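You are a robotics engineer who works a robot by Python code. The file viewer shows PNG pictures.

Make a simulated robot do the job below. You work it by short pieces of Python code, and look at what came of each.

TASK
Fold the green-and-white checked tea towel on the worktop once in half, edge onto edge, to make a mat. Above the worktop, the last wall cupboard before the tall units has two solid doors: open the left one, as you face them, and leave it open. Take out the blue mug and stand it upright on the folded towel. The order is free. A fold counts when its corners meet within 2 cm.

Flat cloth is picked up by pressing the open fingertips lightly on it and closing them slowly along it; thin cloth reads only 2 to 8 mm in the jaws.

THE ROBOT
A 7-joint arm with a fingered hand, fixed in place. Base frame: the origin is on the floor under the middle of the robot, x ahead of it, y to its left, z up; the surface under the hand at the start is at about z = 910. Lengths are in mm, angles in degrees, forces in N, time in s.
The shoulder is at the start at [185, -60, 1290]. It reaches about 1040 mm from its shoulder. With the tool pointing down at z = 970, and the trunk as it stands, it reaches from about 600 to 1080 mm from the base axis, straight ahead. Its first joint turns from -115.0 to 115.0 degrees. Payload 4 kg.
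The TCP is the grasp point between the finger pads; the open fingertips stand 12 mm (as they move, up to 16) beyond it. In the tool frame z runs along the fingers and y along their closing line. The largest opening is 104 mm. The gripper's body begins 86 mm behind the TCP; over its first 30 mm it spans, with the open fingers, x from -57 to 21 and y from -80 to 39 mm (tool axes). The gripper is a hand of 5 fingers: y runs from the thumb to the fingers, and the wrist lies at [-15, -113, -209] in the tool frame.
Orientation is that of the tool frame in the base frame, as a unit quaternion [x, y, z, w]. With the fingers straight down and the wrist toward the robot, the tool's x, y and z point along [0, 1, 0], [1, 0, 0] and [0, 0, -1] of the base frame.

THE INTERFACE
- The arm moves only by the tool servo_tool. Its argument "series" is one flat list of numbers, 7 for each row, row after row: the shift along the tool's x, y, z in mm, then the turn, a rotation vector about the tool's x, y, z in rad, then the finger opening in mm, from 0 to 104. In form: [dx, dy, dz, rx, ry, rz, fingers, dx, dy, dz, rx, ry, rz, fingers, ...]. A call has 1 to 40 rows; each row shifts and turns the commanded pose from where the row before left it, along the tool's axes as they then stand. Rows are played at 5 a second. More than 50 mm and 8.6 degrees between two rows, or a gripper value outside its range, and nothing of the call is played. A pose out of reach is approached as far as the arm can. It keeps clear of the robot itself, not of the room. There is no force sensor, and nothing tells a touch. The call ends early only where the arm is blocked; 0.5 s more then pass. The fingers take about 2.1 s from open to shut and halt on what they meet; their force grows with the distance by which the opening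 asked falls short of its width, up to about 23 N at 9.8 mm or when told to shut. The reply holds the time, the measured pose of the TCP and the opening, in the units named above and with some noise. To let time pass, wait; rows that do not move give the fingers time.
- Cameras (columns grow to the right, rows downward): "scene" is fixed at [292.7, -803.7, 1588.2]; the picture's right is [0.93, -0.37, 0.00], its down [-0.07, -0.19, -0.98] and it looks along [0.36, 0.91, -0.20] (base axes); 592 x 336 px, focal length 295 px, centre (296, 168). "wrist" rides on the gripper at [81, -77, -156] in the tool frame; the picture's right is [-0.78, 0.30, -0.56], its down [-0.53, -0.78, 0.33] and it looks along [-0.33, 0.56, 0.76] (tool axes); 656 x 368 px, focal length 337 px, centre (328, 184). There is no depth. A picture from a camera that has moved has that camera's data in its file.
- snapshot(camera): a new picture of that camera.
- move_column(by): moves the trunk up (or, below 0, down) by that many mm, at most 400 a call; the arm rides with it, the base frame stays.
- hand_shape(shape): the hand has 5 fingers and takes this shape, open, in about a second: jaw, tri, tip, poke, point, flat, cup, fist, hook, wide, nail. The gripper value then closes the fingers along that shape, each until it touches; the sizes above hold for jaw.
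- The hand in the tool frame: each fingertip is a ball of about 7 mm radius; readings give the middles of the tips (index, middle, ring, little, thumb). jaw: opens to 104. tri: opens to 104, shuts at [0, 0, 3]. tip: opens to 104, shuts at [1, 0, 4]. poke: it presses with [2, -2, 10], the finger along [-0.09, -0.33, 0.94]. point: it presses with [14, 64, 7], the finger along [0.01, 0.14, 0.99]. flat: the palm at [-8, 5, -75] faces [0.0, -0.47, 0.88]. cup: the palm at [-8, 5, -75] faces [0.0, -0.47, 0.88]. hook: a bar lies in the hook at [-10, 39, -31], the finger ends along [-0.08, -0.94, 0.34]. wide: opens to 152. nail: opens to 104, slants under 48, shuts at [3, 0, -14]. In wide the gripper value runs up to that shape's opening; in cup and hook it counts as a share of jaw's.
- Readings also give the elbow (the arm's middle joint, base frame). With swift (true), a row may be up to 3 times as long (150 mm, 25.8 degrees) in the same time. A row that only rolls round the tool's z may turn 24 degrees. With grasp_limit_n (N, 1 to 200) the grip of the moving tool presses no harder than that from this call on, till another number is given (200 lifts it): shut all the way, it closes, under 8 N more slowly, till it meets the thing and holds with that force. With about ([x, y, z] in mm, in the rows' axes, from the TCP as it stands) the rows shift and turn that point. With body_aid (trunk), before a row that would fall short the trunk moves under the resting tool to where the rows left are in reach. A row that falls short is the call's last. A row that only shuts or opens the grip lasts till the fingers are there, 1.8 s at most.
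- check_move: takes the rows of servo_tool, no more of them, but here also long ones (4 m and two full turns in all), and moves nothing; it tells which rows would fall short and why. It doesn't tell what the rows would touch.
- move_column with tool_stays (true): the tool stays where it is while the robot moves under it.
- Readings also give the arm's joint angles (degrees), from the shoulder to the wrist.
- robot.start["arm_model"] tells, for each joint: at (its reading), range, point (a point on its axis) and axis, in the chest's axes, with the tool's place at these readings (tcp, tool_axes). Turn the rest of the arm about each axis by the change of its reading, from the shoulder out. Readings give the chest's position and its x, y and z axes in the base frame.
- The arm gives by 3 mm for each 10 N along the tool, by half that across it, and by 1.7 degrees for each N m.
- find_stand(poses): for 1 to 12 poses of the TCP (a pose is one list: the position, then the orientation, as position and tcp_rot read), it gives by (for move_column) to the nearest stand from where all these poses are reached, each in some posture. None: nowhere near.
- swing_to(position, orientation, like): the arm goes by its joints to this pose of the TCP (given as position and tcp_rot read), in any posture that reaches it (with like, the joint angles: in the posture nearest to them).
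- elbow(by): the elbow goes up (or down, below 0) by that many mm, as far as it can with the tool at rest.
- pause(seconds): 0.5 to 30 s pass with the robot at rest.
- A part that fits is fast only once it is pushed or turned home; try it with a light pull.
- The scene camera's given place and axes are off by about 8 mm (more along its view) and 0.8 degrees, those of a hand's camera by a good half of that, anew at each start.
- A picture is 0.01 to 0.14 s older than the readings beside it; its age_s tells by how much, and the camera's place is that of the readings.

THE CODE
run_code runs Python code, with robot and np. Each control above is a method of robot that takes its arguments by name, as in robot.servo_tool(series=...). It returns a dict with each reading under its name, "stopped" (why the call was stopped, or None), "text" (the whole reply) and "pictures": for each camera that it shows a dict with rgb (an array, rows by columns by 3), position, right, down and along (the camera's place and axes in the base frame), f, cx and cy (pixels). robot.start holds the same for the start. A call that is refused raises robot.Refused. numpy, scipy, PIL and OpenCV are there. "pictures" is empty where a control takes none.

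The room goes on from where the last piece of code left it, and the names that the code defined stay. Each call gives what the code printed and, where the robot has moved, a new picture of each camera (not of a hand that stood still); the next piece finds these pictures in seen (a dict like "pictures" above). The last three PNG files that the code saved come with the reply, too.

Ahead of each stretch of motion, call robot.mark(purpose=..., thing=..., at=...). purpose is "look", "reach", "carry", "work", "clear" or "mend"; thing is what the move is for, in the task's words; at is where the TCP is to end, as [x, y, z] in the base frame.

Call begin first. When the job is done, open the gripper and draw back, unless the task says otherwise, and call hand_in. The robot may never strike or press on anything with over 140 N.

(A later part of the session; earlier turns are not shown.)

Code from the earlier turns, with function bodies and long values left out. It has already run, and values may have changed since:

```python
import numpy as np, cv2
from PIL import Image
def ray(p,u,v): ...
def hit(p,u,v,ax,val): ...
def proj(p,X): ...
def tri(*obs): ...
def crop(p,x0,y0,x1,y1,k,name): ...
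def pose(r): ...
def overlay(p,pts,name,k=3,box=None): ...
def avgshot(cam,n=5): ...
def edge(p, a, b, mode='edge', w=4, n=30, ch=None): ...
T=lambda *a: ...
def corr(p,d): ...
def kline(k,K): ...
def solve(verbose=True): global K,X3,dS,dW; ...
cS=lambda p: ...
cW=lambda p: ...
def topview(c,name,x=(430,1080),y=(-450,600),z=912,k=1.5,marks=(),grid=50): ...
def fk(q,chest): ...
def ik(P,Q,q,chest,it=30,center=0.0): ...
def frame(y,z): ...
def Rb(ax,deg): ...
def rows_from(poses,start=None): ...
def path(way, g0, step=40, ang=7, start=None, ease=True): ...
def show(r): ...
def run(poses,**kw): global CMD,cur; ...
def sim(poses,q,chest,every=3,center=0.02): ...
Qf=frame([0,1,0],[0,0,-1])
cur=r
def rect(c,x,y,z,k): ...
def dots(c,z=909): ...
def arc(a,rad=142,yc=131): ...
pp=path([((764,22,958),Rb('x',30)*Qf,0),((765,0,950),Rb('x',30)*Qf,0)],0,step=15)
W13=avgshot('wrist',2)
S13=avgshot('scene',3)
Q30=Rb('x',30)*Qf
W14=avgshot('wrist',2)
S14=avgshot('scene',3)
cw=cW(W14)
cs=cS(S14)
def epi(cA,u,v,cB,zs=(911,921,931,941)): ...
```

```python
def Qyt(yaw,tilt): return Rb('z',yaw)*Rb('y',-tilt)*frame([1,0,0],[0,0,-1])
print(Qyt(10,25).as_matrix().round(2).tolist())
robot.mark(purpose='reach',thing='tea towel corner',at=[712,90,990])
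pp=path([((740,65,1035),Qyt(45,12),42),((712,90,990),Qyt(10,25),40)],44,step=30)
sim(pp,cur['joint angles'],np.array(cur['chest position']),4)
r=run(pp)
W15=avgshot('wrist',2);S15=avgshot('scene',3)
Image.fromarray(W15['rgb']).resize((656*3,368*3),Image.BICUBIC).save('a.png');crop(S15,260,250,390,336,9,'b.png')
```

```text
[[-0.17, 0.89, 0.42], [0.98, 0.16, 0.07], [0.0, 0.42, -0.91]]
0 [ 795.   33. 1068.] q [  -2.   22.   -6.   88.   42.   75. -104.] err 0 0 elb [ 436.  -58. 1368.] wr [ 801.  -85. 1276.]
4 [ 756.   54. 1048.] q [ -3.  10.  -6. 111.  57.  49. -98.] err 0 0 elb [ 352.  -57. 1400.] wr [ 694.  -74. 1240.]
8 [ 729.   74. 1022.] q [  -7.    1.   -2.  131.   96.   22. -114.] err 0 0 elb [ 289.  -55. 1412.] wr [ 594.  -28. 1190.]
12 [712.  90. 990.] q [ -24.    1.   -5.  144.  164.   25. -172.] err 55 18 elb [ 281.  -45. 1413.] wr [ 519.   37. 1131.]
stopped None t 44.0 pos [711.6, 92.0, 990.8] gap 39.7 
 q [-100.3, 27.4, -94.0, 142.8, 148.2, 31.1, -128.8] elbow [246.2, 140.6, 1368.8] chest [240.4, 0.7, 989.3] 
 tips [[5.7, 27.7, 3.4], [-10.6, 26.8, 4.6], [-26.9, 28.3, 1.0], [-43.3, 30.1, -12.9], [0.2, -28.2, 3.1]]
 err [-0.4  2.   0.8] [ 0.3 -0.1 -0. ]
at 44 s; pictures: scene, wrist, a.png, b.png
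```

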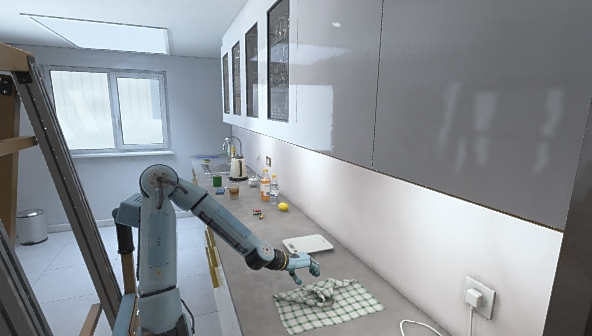

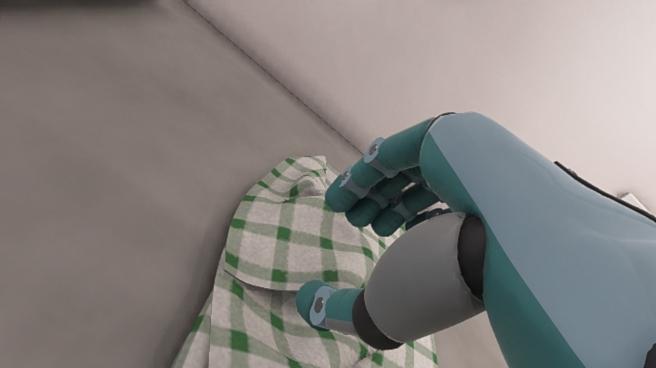

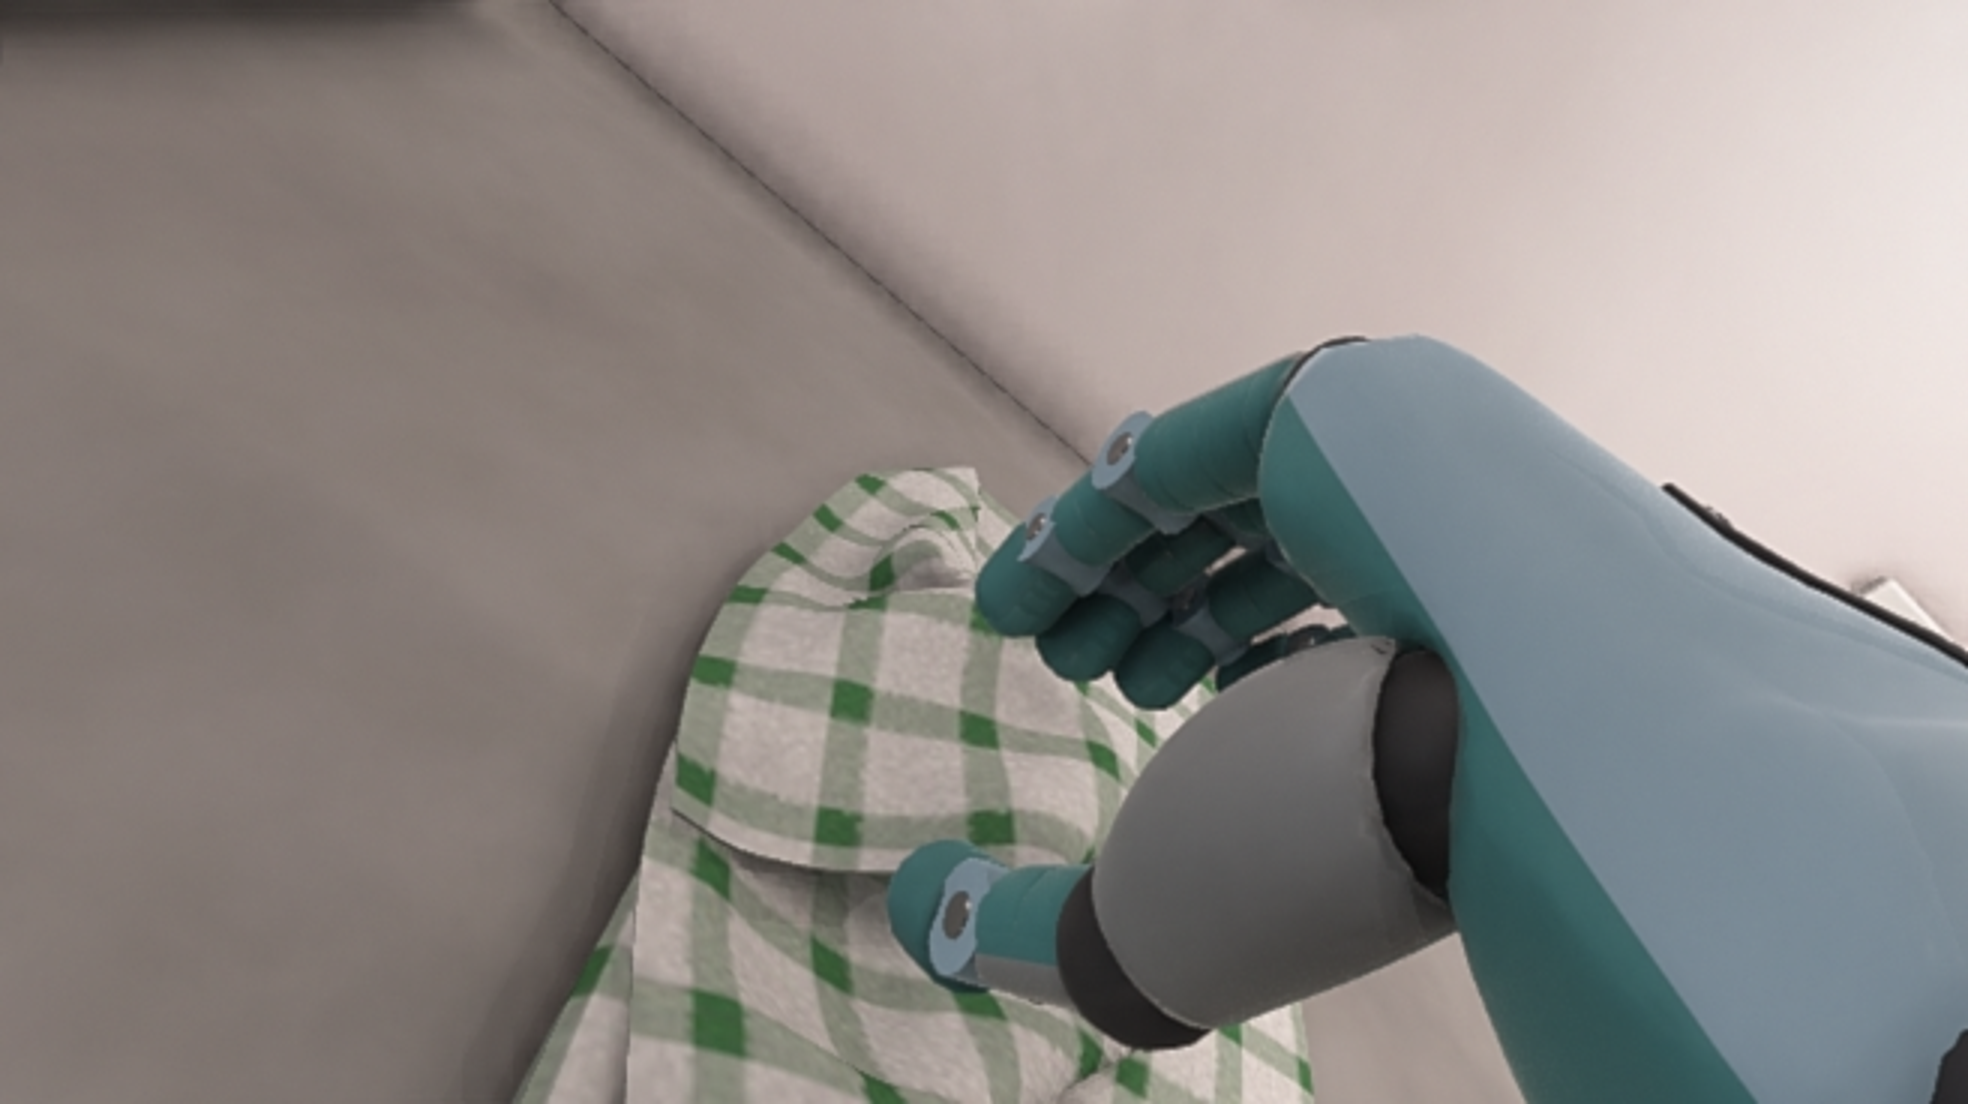

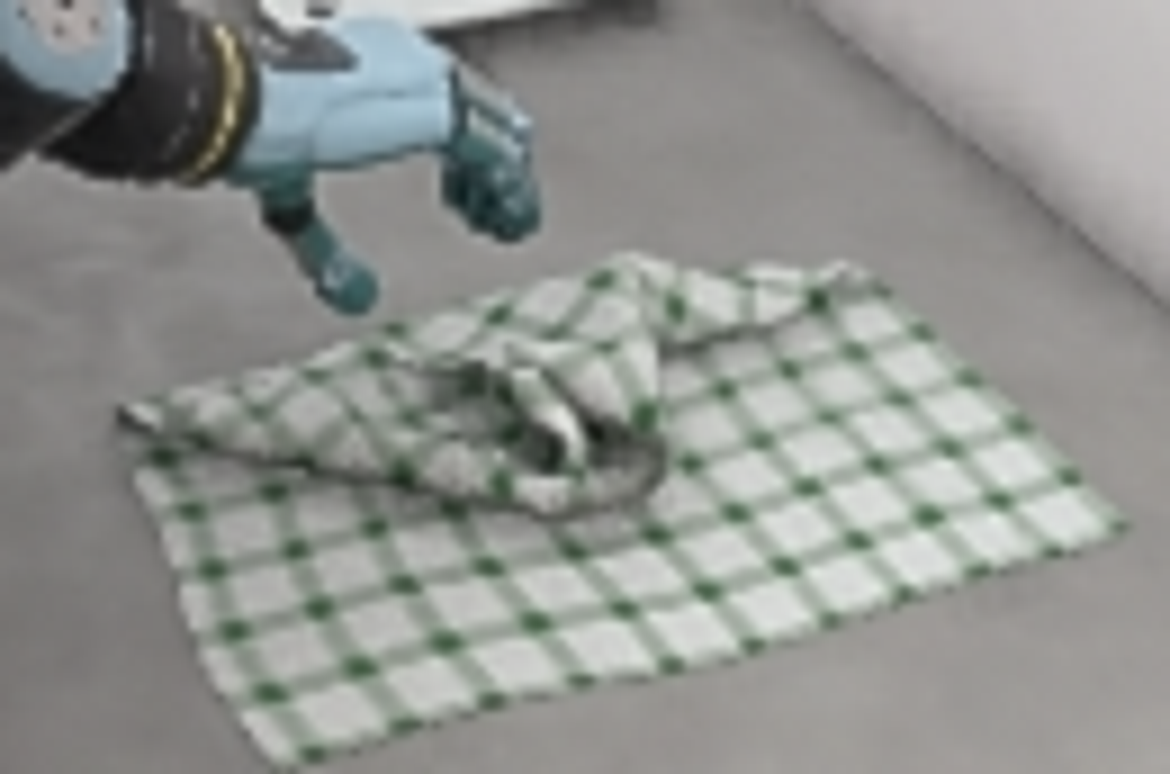

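```python
a=cW(W14);b=cW(W15)
def w14(x,y): return (140+x/6,115+y/6)
M={'c1':((437,185),(696,780)),'l2':((388,360),(838,827)),'l3':((381,503),(992,829)),'c2':((632,257),(713,670)),'m':((612,397),(851,700)),'m3':((600,590),(980,728)),'m4':((568,778),(1102,758)),
 'Bcorner':((372,135),(672,808)),'n3':((303,195),(712,863)),'n3b':((182,388),(830,966)),'n4':((65,113),(717,1020)),'n3c':((108,568),(985,1003)),'e2':((316,335),(835,870))}
for k,(p,q) in M.items(): print(k,tri((a,*w14(*p)),(b,q[0]/3,q[1]/3)))
print(cur['text'])
```

```text
c1 (array([720.1, 124.9, 923.4]), [0.9, 0.9])
l2 (array([728.4,  92.9, 927.8]), [1.1, 1.1])
l3 (array([736.9,  65.2, 946.7]), [0.9, 0.9])
c2 (array([751.9, 135. , 921.2]), [1.2, 1.2])
m (array([758.7, 104.4, 933.5]), [1.2, 1.2])
m3 (array([769.8,  72.6, 942.2]), [1.5, 1.5])
m4 (array([775.5,  42.2, 954.4]), [1.4, 1.4])
Bcorner (array([708.5, 125.8, 925.1]), [1.6, 1.6])
n3 (array([705.5, 112.4, 922. ]), [1.8, 1.8])
n3b (array([707.1,  78.1, 915.3]), [1.2, 1.2])
n4 (array([674.1,  99.6, 928.6]), [1.4, 1.4])
n3c (array([712.9,  45.8, 927.2]), [0.7, 0.7])
e2 (array([717.9,  90. , 928.1]), [0.8, 0.8])
clock: 44.0
position: [711.6, 92.0, 990.8]
tcp_rot: [0.628, 0.747, 0.168, 0.138]
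finger_gap: 39.7
shape: jaw
fingertips: [[5.7, 27.7, 3.4], [-10.6, 26.8, 4.6], [-26.9, 28.3, 1.0], [-43.3, 30.1, -12.9], [0.2, -28.2, 3.1]]
joint angles: [-100.3, 27.4, -94.0, 142.8, 148.2, 31.1, -128.8]
elbow: [246.2, 140.6, 1368.8]
joints allow a turn about the tool's z of: [0.0, -250.0]
trunk travel left (down, up): [-525.0, 385.0]
chest position: [240.4, 0.7, 989.3]
chest axes: [[1.0, -0.0001, -0.0008], [0.0001, 1.0, -0.0003], [0.0008, 0.0003, 1.0]]
at 44 s; pictures: none, as the robot has not moved
```

```python
def by_thumb(X,Q,g): return (np.array(X,float)-Q.apply([0,-(g/2+8),3]),Q,g)
Qs=Qyt(10,25)
pp=[by_thumb(X,Qs,g) for X,g in [((690,84,964),40),((695,80,948),36),((700,78,934),36),((706,78,926),32),((714,80,923.5),32),((722,84,923.5),32),((729,88,924),32)]]
sim(pp,cur['joint angles'],np.array(cur['chest position']),2,center=0)
ck=robot.check_move(series=rows_from(pp))['text'];print(ck)
if 'every row' in ck:
    robot.mark(purpose='reach',thing='tea towel corner',at=[float(x) for x in pp[-1][0]])
    r=run(pp)
    W16=avgshot('wrist',2);S16=avgshot('scene',3)
    crop(W16,160,100,460,368,4,'a.png');crop(S16,280,255,350,315,15,'b.png')
```

```text
0 [714.  88. 979.] q [ -96.   29.  -91.  143.  149.   33. -129.] err 0 0 elb [ 257.  146. 1362.] wr [ 528.   40. 1120.]
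2 [722.  82. 948.] q [ -87.   33.  -82.  144.  152.   40. -130.] err 0 0 elb [ 292.  172. 1343.] wr [ 536.   34. 1089.]
4 [734.  84. 936.] q [ -83.   35.  -79.  143.  152.   42. -129.] err 0 0 elb [ 311.  184. 1332.] wr [ 548.   36. 1078.]
6 [749.  92. 937.] q [ -81.   36.  -77.  140.  152.   41. -127.] err 0 0 elb [ 318.  188. 1327.] wr [ 563.   44. 1078.]
every row is in reach
fingertips at the last pose, as now bent (base frame): [[773.0, 103.0, 944.0], [776.0, 86.0, 944.0], [779.0, 70.0, 947.0], [778.0, 54.0, 960.0], [725.0, 88.0, 922.0]]
stopped None t 46.4 pos [749.5, 91.9, 936.1] gap 32.0 
 q [-82.2, 38.5, -78.9, 140.4, 150.6, 42.2, -123.8] elbow [310.9, 203.5, 1316.6] chest [241.3, -0.5, 990.2] 
 tips [[6.0, 22.5, 3.7], [-10.6, 22.7, 3.6], [-26.3, 23.8, -0.4], [-43.1, 25.1, -11.9], [-0.6, -24.5, 3.3]]
 err [ 0.3  0.3 -0.8] [ 0.3 -0.1 -0. ]
at 46 s; pictures: scene, wrist, a.png, b.png
```

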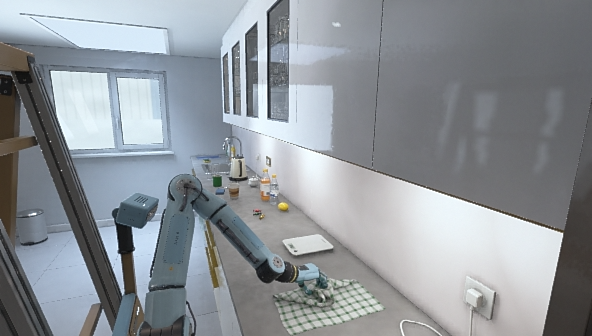

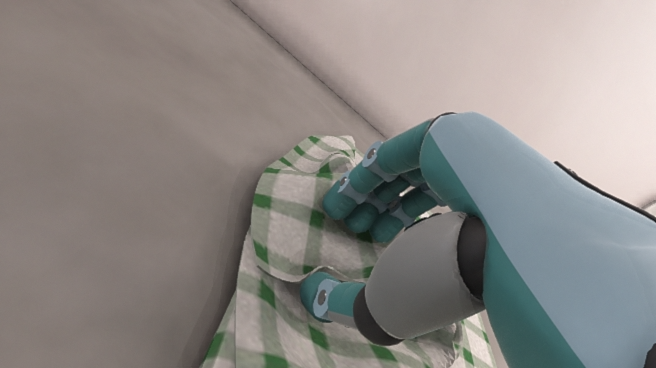

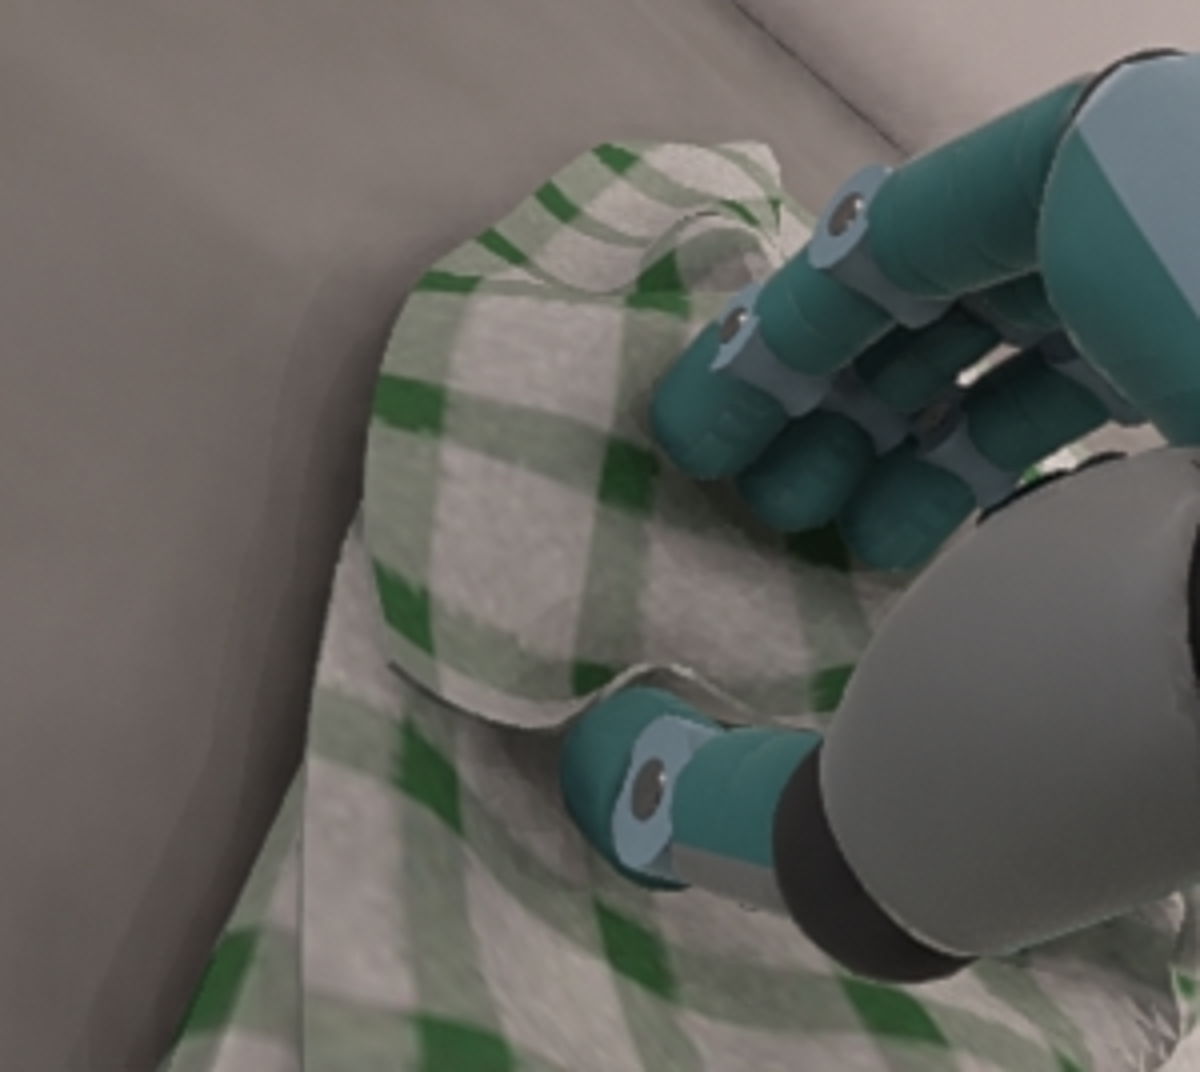

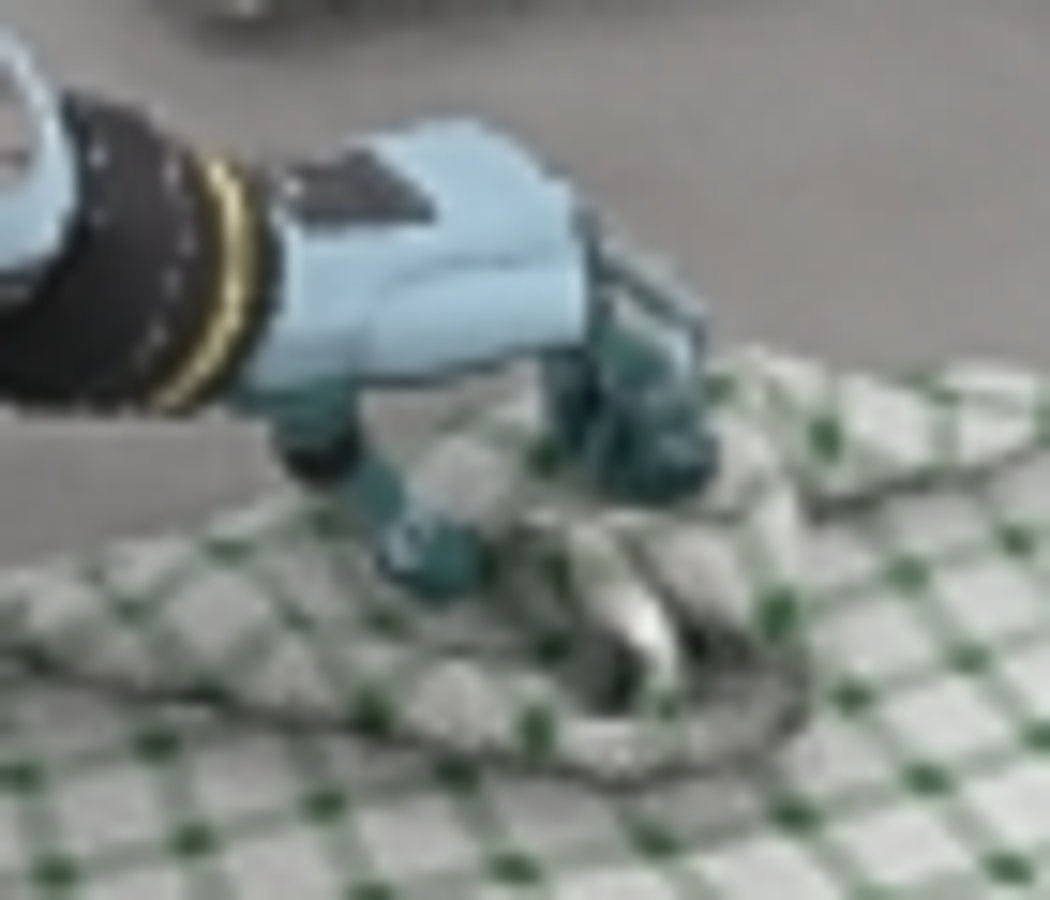

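```python
robot.mark(purpose='reach',thing='tea towel corner',at=[743,92,928])
pp=[]
for g in (28,24,20,16,12,8,4,0,0):
    f=min(1,(32-g)/28);pp.append((np.array([749.2,91.6,936.9])*(1-f)+np.array([743,92,928])*f,Qs,g))
r=run(pp)
W17=avgshot('wrist',2);S17=avgshot('scene',3)
crop(W17,160,100,460,368,4,'a.png');crop(S17,280,255,350,315,15,'b.png')
```

```text
stopped None t 48.8 pos [741.8, 92.3, 928.1] gap 4.9 
 q [-82.5, 39.7, -78.7, 141.7, 151.8, 43.8, -124.0] elbow [315.8, 210.7, 1310.5] chest [241.3, -0.5, 990.2] 
 tips [[6.4, 9.1, 4.3], [-12.2, 7.8, 2.5], [-27.9, 4.5, 0.7], [-42.3, 6.3, -12.2], [1.0, 1.2, -1.8]]
 err [-1.2  0.3  0.1] [ 0.3 -0.1 -0. ]
at 49 s; pictures: scene, wrist, a.png, b.png
```

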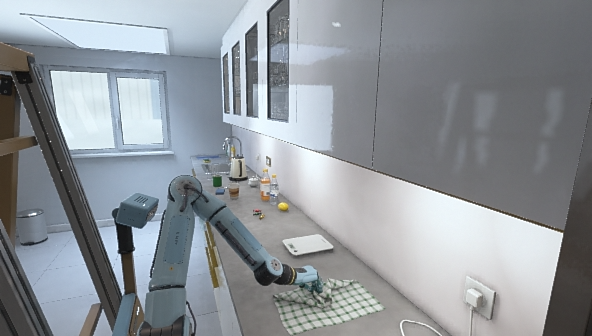

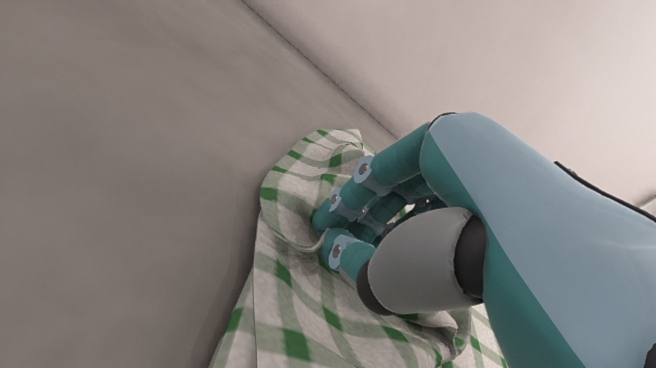

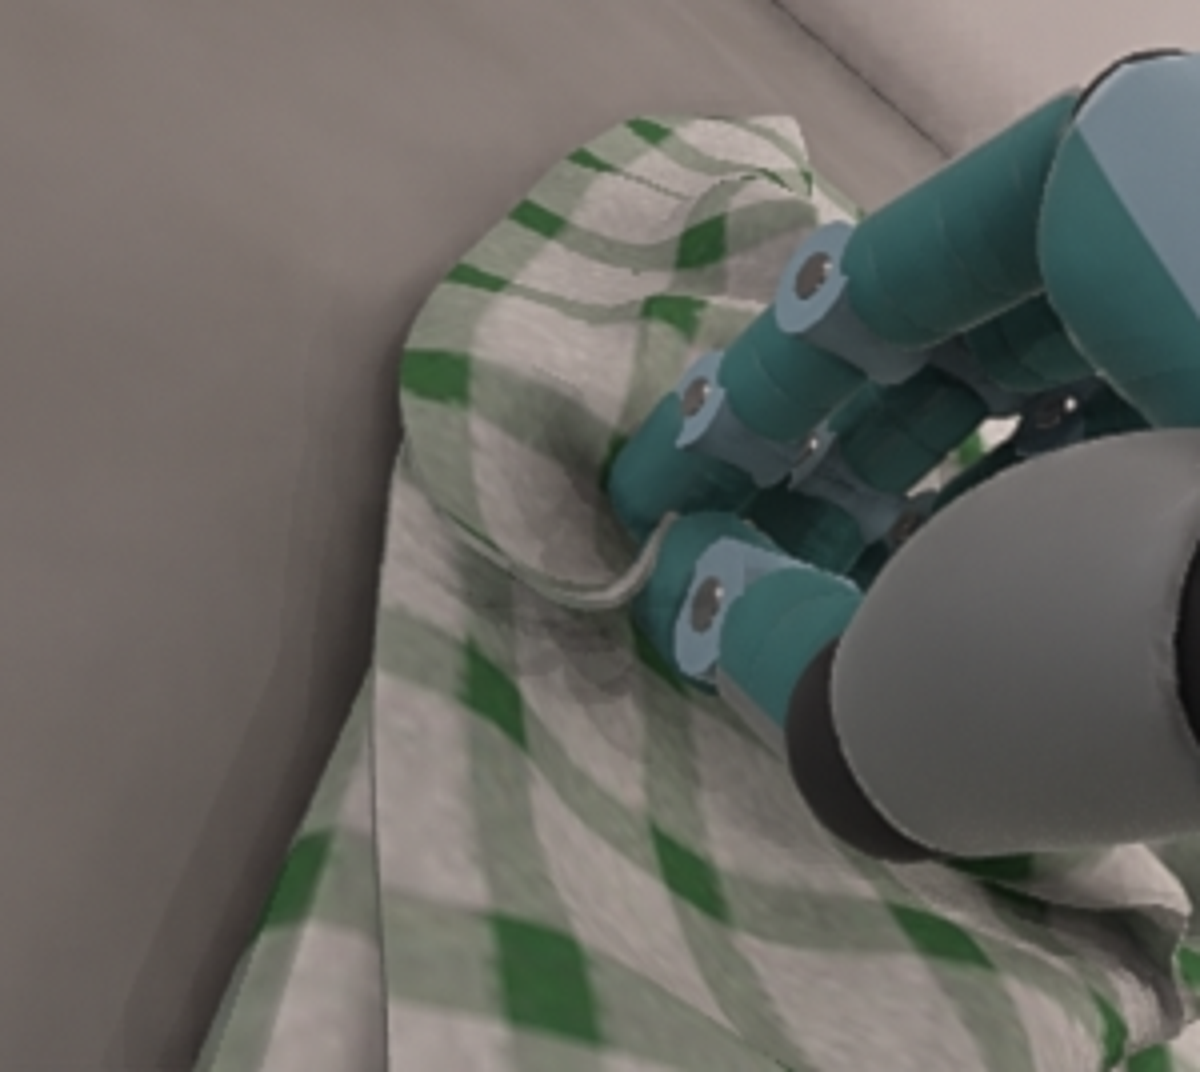

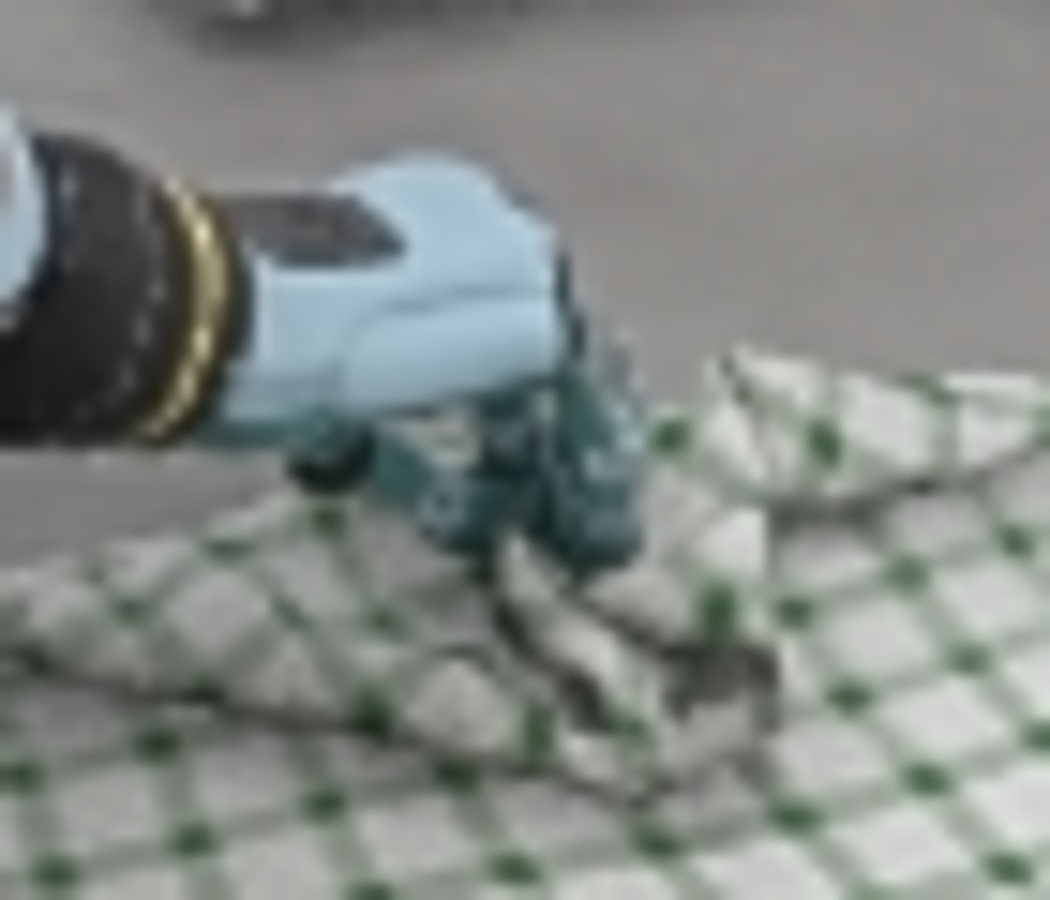

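```python
pp1=path([((752,100,965),Qyt(5,18),0),((790,150,1010),Qyt(-25,2),0),((835,230,1030),Qyt(-60,-8),0),((870,295,1000),Qyt(-80,-10),0)],0,step=28)
q=sim(pp1,cur['joint angles'],np.array(cur['chest position']),2,center=0.02)
pp2=path([((885,270,978),Qyt(-85,-12),0),((897,100,975),Qyt(-90,-18),0),((903,-65,935),Qyt(-90,-22),0)],0,step=28,start=pp1[-1][:2])
q=sim(pp2,q,np.array(cur['chest position']),3,center=0.02)
print(len(pp1),len(pp2));print(robot.check_move(series=rows_from(pp1+pp2))['text'])
```

```text
0 [746.  94. 941.] q [ -85.   37.  -80.  139.  148.   37. -121.] err 0 0 elb [ 305.  196. 1325.] wr [ 564.   52. 1090.]
2 [759. 108. 978.] q [ -87.   25.  -76.  129.  137.    8. -109.] err 0 0 elb [ 289.  127. 1370.] wr [ 596.   94. 1151.]
4 [774. 127. 997.] q [ -74.   18.  -54.  118.  140.  -17. -106.] err 0 0 elb [ 315.   79. 1386.] wr [ 631.  142. 1188.]
6 [ 790.  150. 1010.] q [ -63.   21.  -42.  106.  153.  -36. -109.] err 0 0 elb [ 346.   90. 1375.] wr [ 674.  188. 1215.]
8 [ 806.  176. 1020.] q [ -60.   27.  -39.   95.  160.  -49. -104.] err 0 0 elb [ 371.  115. 1356.] wr [ 710.  228. 1233.]
10 [ 822.  206. 1028.] q [-53.  32. -31.  82. 164. -64. -95.] err 0 0 elb [ 409.  129. 1332.] wr [ 750.  268. 1247.]
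12 [ 842.  242. 1028.] q [-45.  39. -20.  66. 164. -79. -84.] err 0 0 elb [ 459.  137. 1298.] wr [ 792.  309. 1252.]
14 [ 864.  285. 1006.] q [-40.  49. -12.  48. 163. -92. -71.] err 0 0 elb [ 511.  156. 1238.] wr [ 832.  356. 1232.]
15 [ 870.  295. 1000.] q [-39.  53. -11.  43. 164. -96. -68.] err 0 0 elb [ 524.  162. 1217.] wr [ 842.  367. 1226.]
0 [876. 287. 991.] q [-38.  53.  -9.  43. 163. -95. -67.] err 0 0 elb [ 530.  156. 1215.] wr [ 850.  357. 1217.]
3 [892. 213. 976.] q [-30.  47.  -5.  55. 163. -87. -64.] err 0 0 elb [ 536.  105. 1249.] wr [ 873.  271. 1207.]
6 [896. 132. 976.] q [-22.  42.  -2.  65. 162. -80. -66.] err 0 0 elb [ 531.   53. 1281.] wr [ 880.  180. 1209.]
9 [899.  51. 969.] q [-13.  38.   1.  72. 161. -75. -71.] err 0 0 elb [ 528.    4. 1298.] wr [ 884.   90. 1204.]
12 [902. -27. 948.] q [ -3.  38.   4.  77. 160. -69. -76.] err 0 0 elb [ 530.  -41. 1302.] wr [ 887.    4. 1184.]
14 [903. -65. 935.] q [  1.  38.   5.  78. 160. -66. -79.] err 0 0 elb [ 533.  -64. 1300.] wr [ 888.  -38. 1172.]
16 15
every row is in reach
fingertips at the last pose, as now bent (base frame): [[910.0, -71.0, 927.0], [891.0, -69.0, 929.0], [875.0, -68.0, 932.0], [860.0, -75.0, 943.0], [904.0, -66.0, 936.0]]
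at 49 s; pictures: scene, wrist
```

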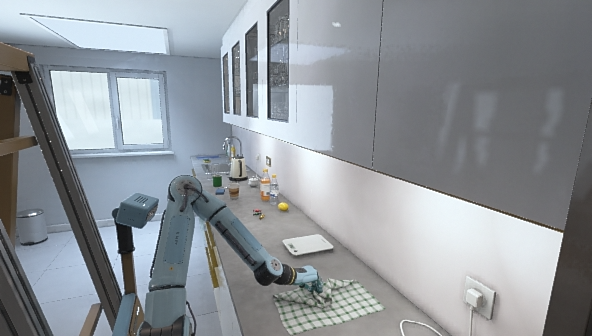

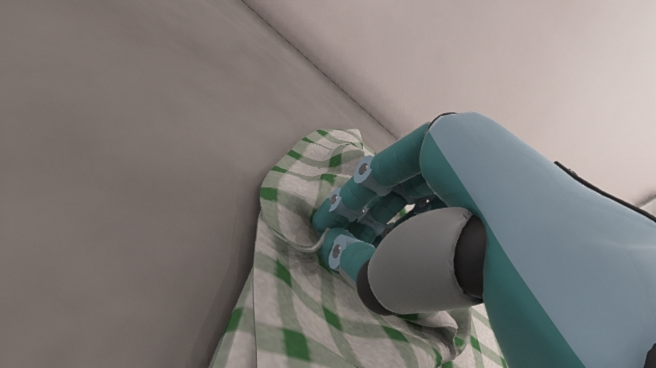

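```python
robot.mark(purpose='work',thing='tea towel',at=[float(x) for x in pp1[8][0]])
r=run(pp1[:9])
def look(tag,k=2):
    W=avgshot('wrist',2);S=avgshot('scene',3);globals()['W%s'%tag]=W;globals()['S%s'%tag]=S;globals()['r%s'%tag]=cur
    Image.fromarray(W['rgb']).resize((656*k,368*k),Image.BICUBIC).save('a.png');crop(S,255,225,395,336,8,'b.png')
    return W,S
look(18);
```

```text
stopped None t 51.2 pos [805.5, 177.7, 1019.6] gap 0.0 
 q [-55.6, 24.9, -32.3, 95.0, 155.4, -49.9, -100.5] elbow [377.4, 101.9, 1360.3] chest [241.4, -0.5, 989.9] 
 tips [[9.3, 8.4, 4.0], [-11.2, 6.5, 3.1], [-27.9, 0.5, 1.6], [-43.3, 2.8, -12.3], [1.8, 1.6, -0.9]]
 err [-0.2  1.6 -0.8] [ 0.1 -0.2  0.2]
at 52 s; pictures: scene, wrist, a.png, b.png
```

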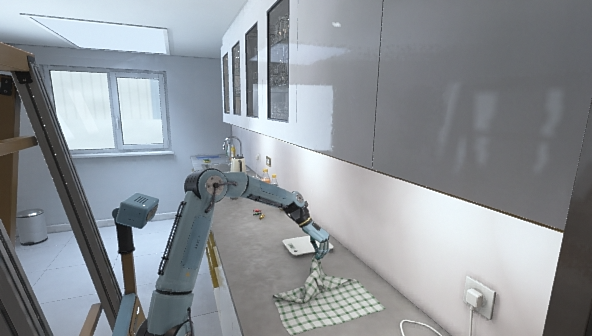

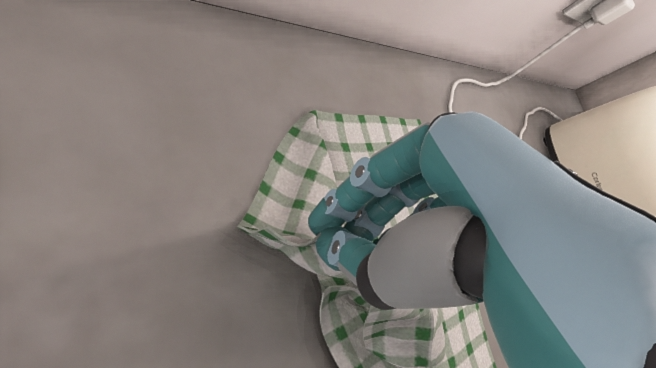

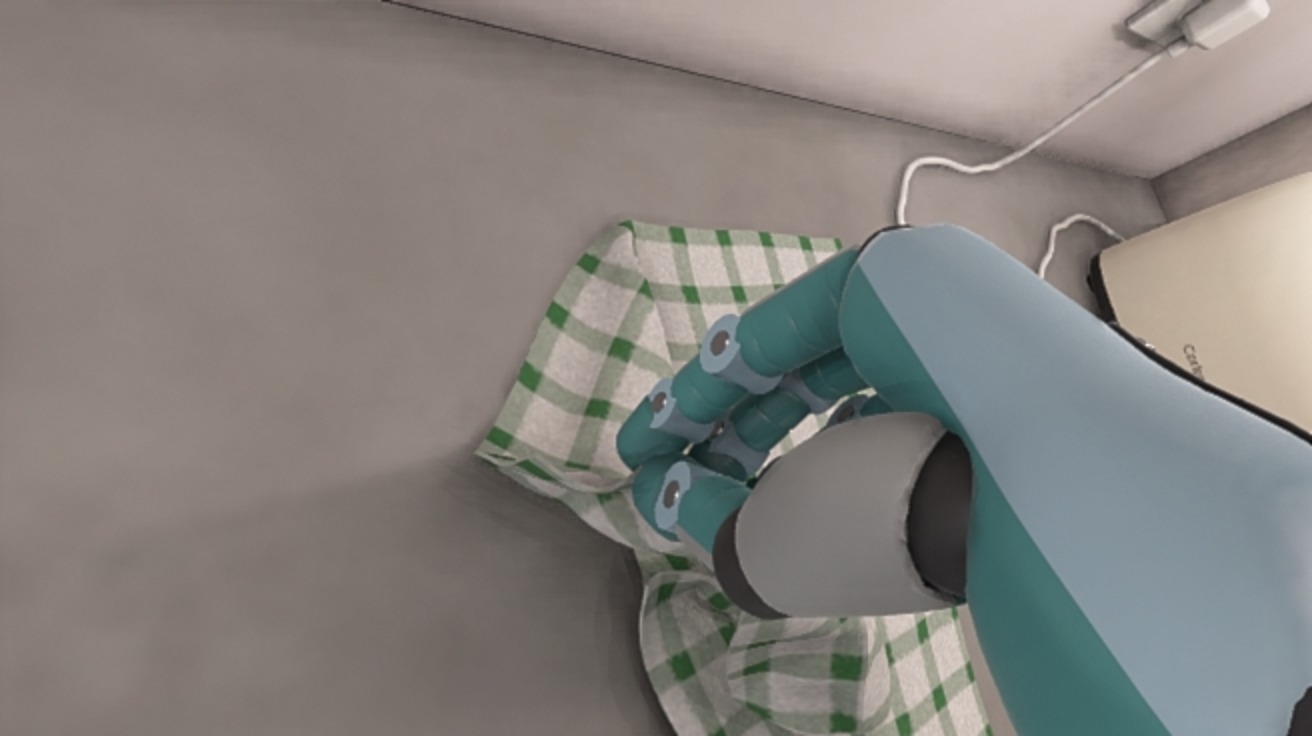

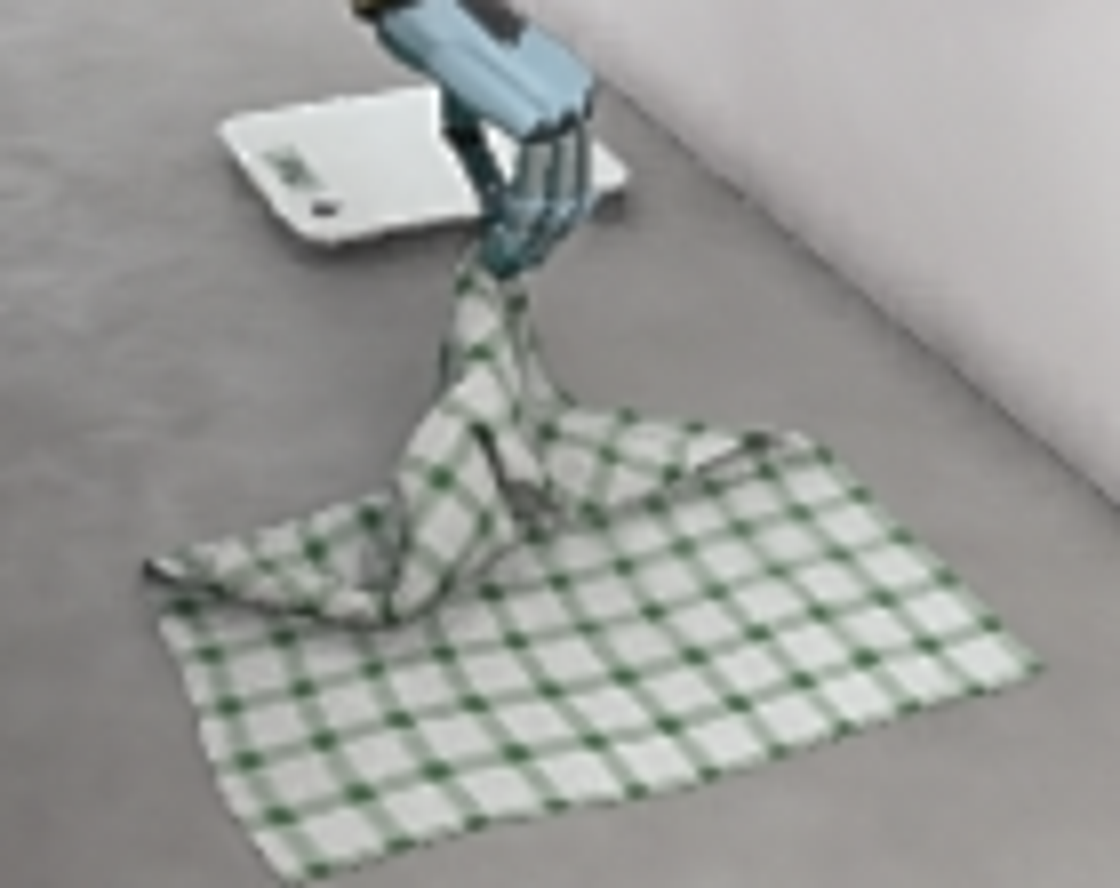

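```python
robot.mark(purpose='work',thing='tea towel',at=[870,295,1000])
r=run(pp1[9:])
look(19);topview(cS(S19),'c.png',x=(550,1000),y=(-120,400),z=912,k=2)
```

```text
stopped None t 53.7 pos [869.5, 297.2, 999.8] gap 0.0 
 q [-35.4, 51.9, 0.3, 43.2, 155.4, -96.5, -64.5] elbow [534.5, 148.7, 1220.8] chest [241.5, -0.3, 990.4] 
 tips [[10.0, 6.3, 3.7], [-11.6, 6.6, 4.1], [-28.0, 1.6, 0.9], [-43.3, 2.8, -12.3], [1.8, 1.6, -0.9]]
 err [-0.5  2.2 -0.2] [ 0.  -0.2 -0.1]
at 56 s; pictures: scene, wrist, a.png, b.png, c.png
```

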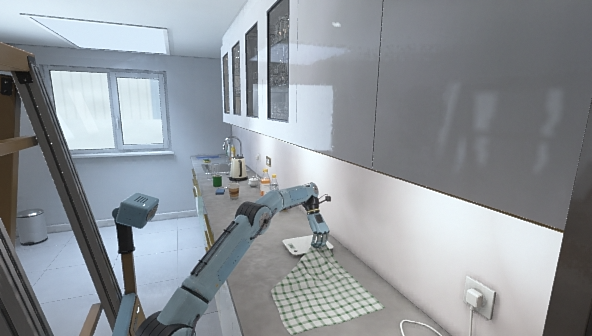

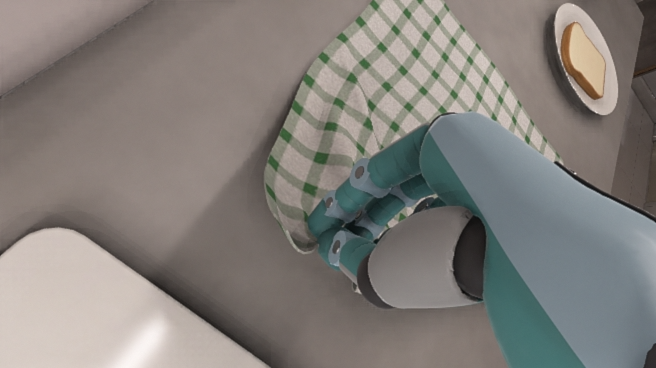

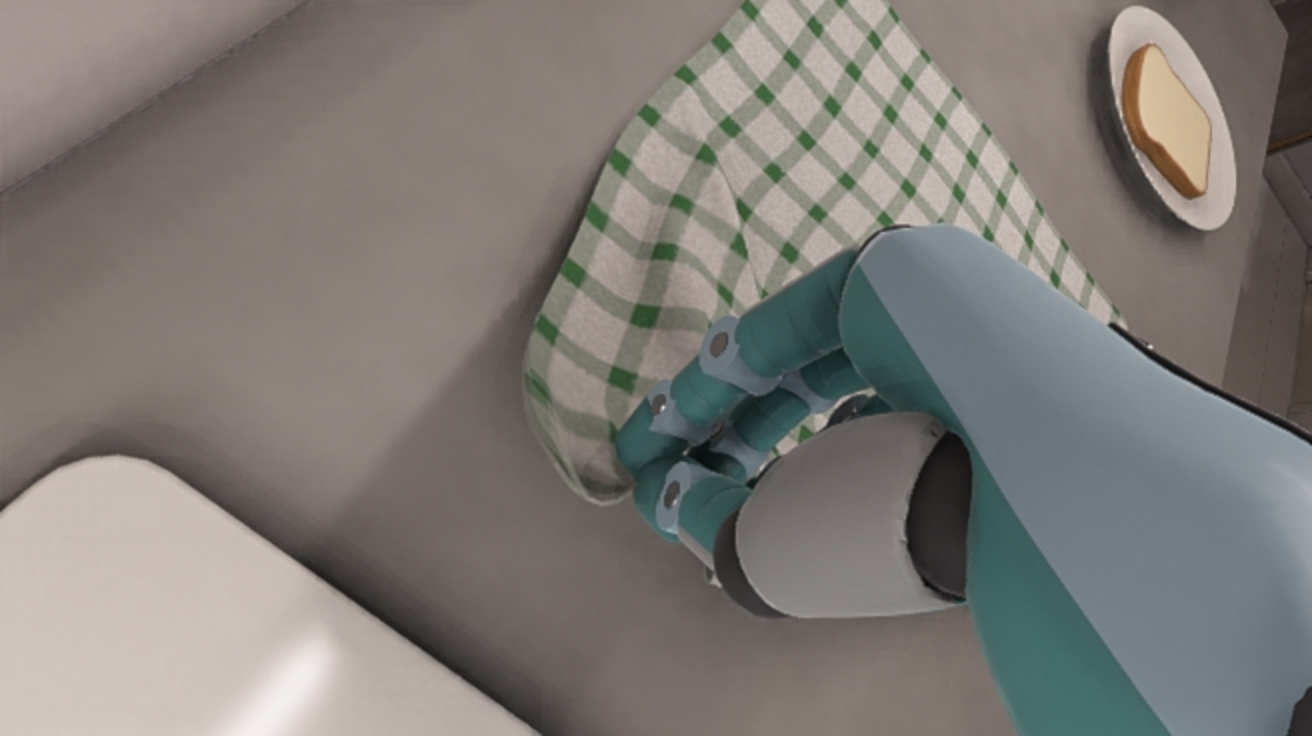

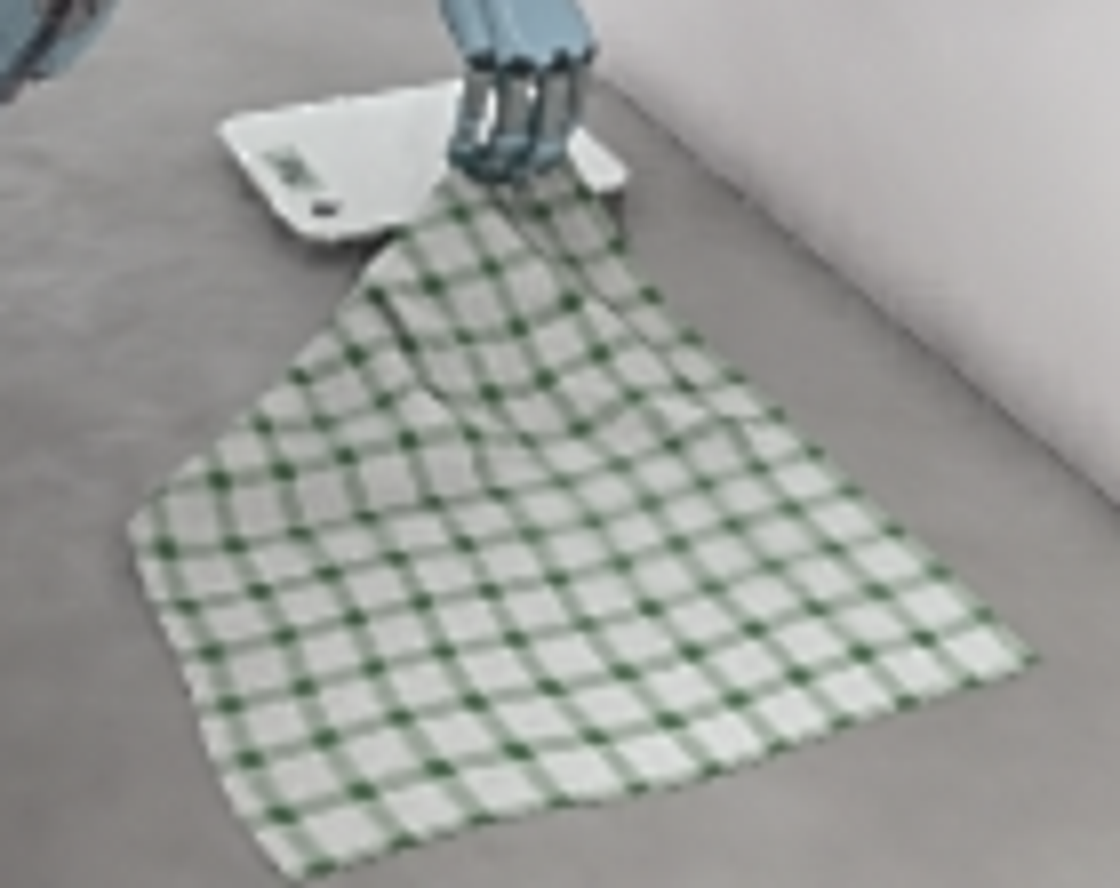

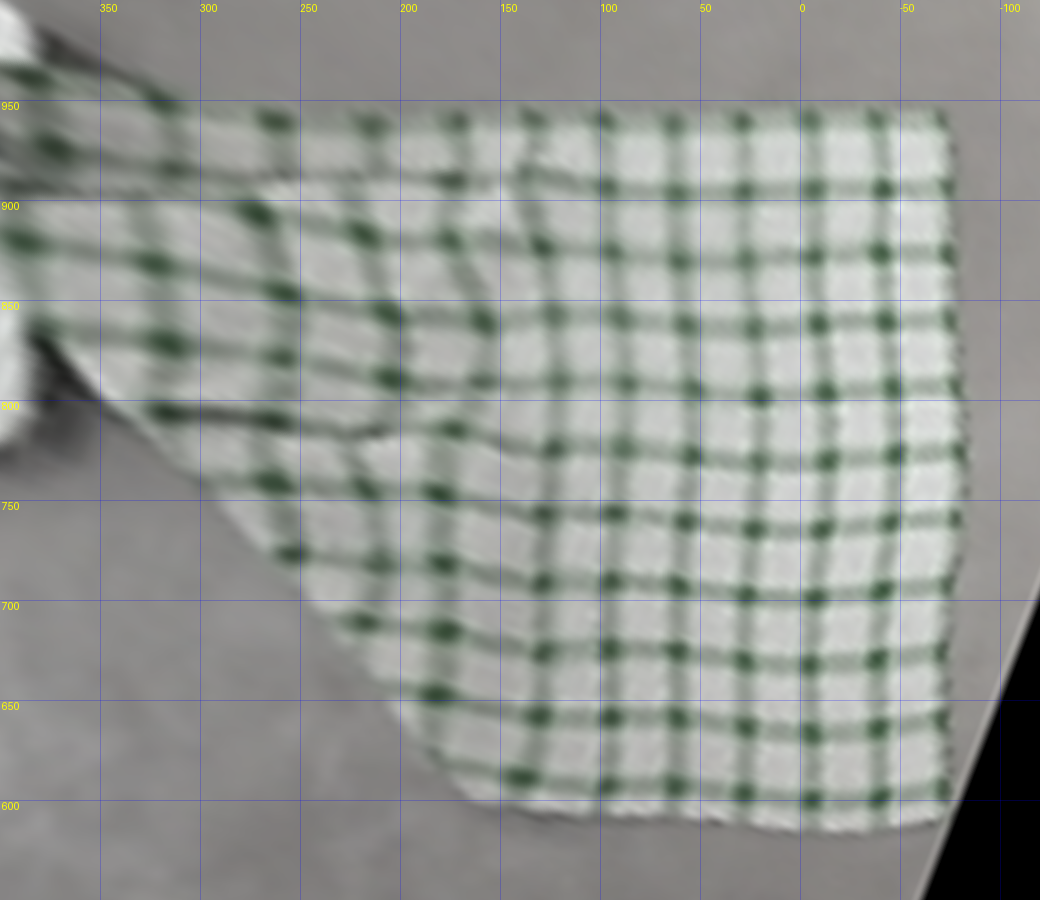

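```python
robot.mark(purpose='work',thing='tea towel',at=[903,-15,958])
pp=path([((882,290,978),Qyt(-83,-11),0),((892,250,970),Qyt(-87,-13),0),((900,100,975),Qyt(-90,-18),0),((903,-15,958),Qyt(-90,-22),0)],0,step=24)
r=run(pp)
look(20);topview(cS(S20),'c.png',x=(550,1000),y=(-120,400),z=914,k=2)
```

```text
stopped None t 59.4 pos [901.0, -14.8, 958.2] gap 0.0 
 q [8.2, 38.9, 24.5, 75.9, 148.7, -73.6, -67.8] elbow [532.9, -82.6, 1298.4] chest [241.6, -1.0, 990.2] 
 tips [[10.0, 6.3, 3.7], [-11.6, 6.6, 4.1], [-27.3, 1.1, 2.2], [-43.3, 2.8, -12.3], [1.8, 1.6, -0.9]]
 err [-2.   0.2  0.2] [-0.2 -0.1  0.1]
at 63 s; pictures: scene, wrist, a.png, b.png, c.png
```

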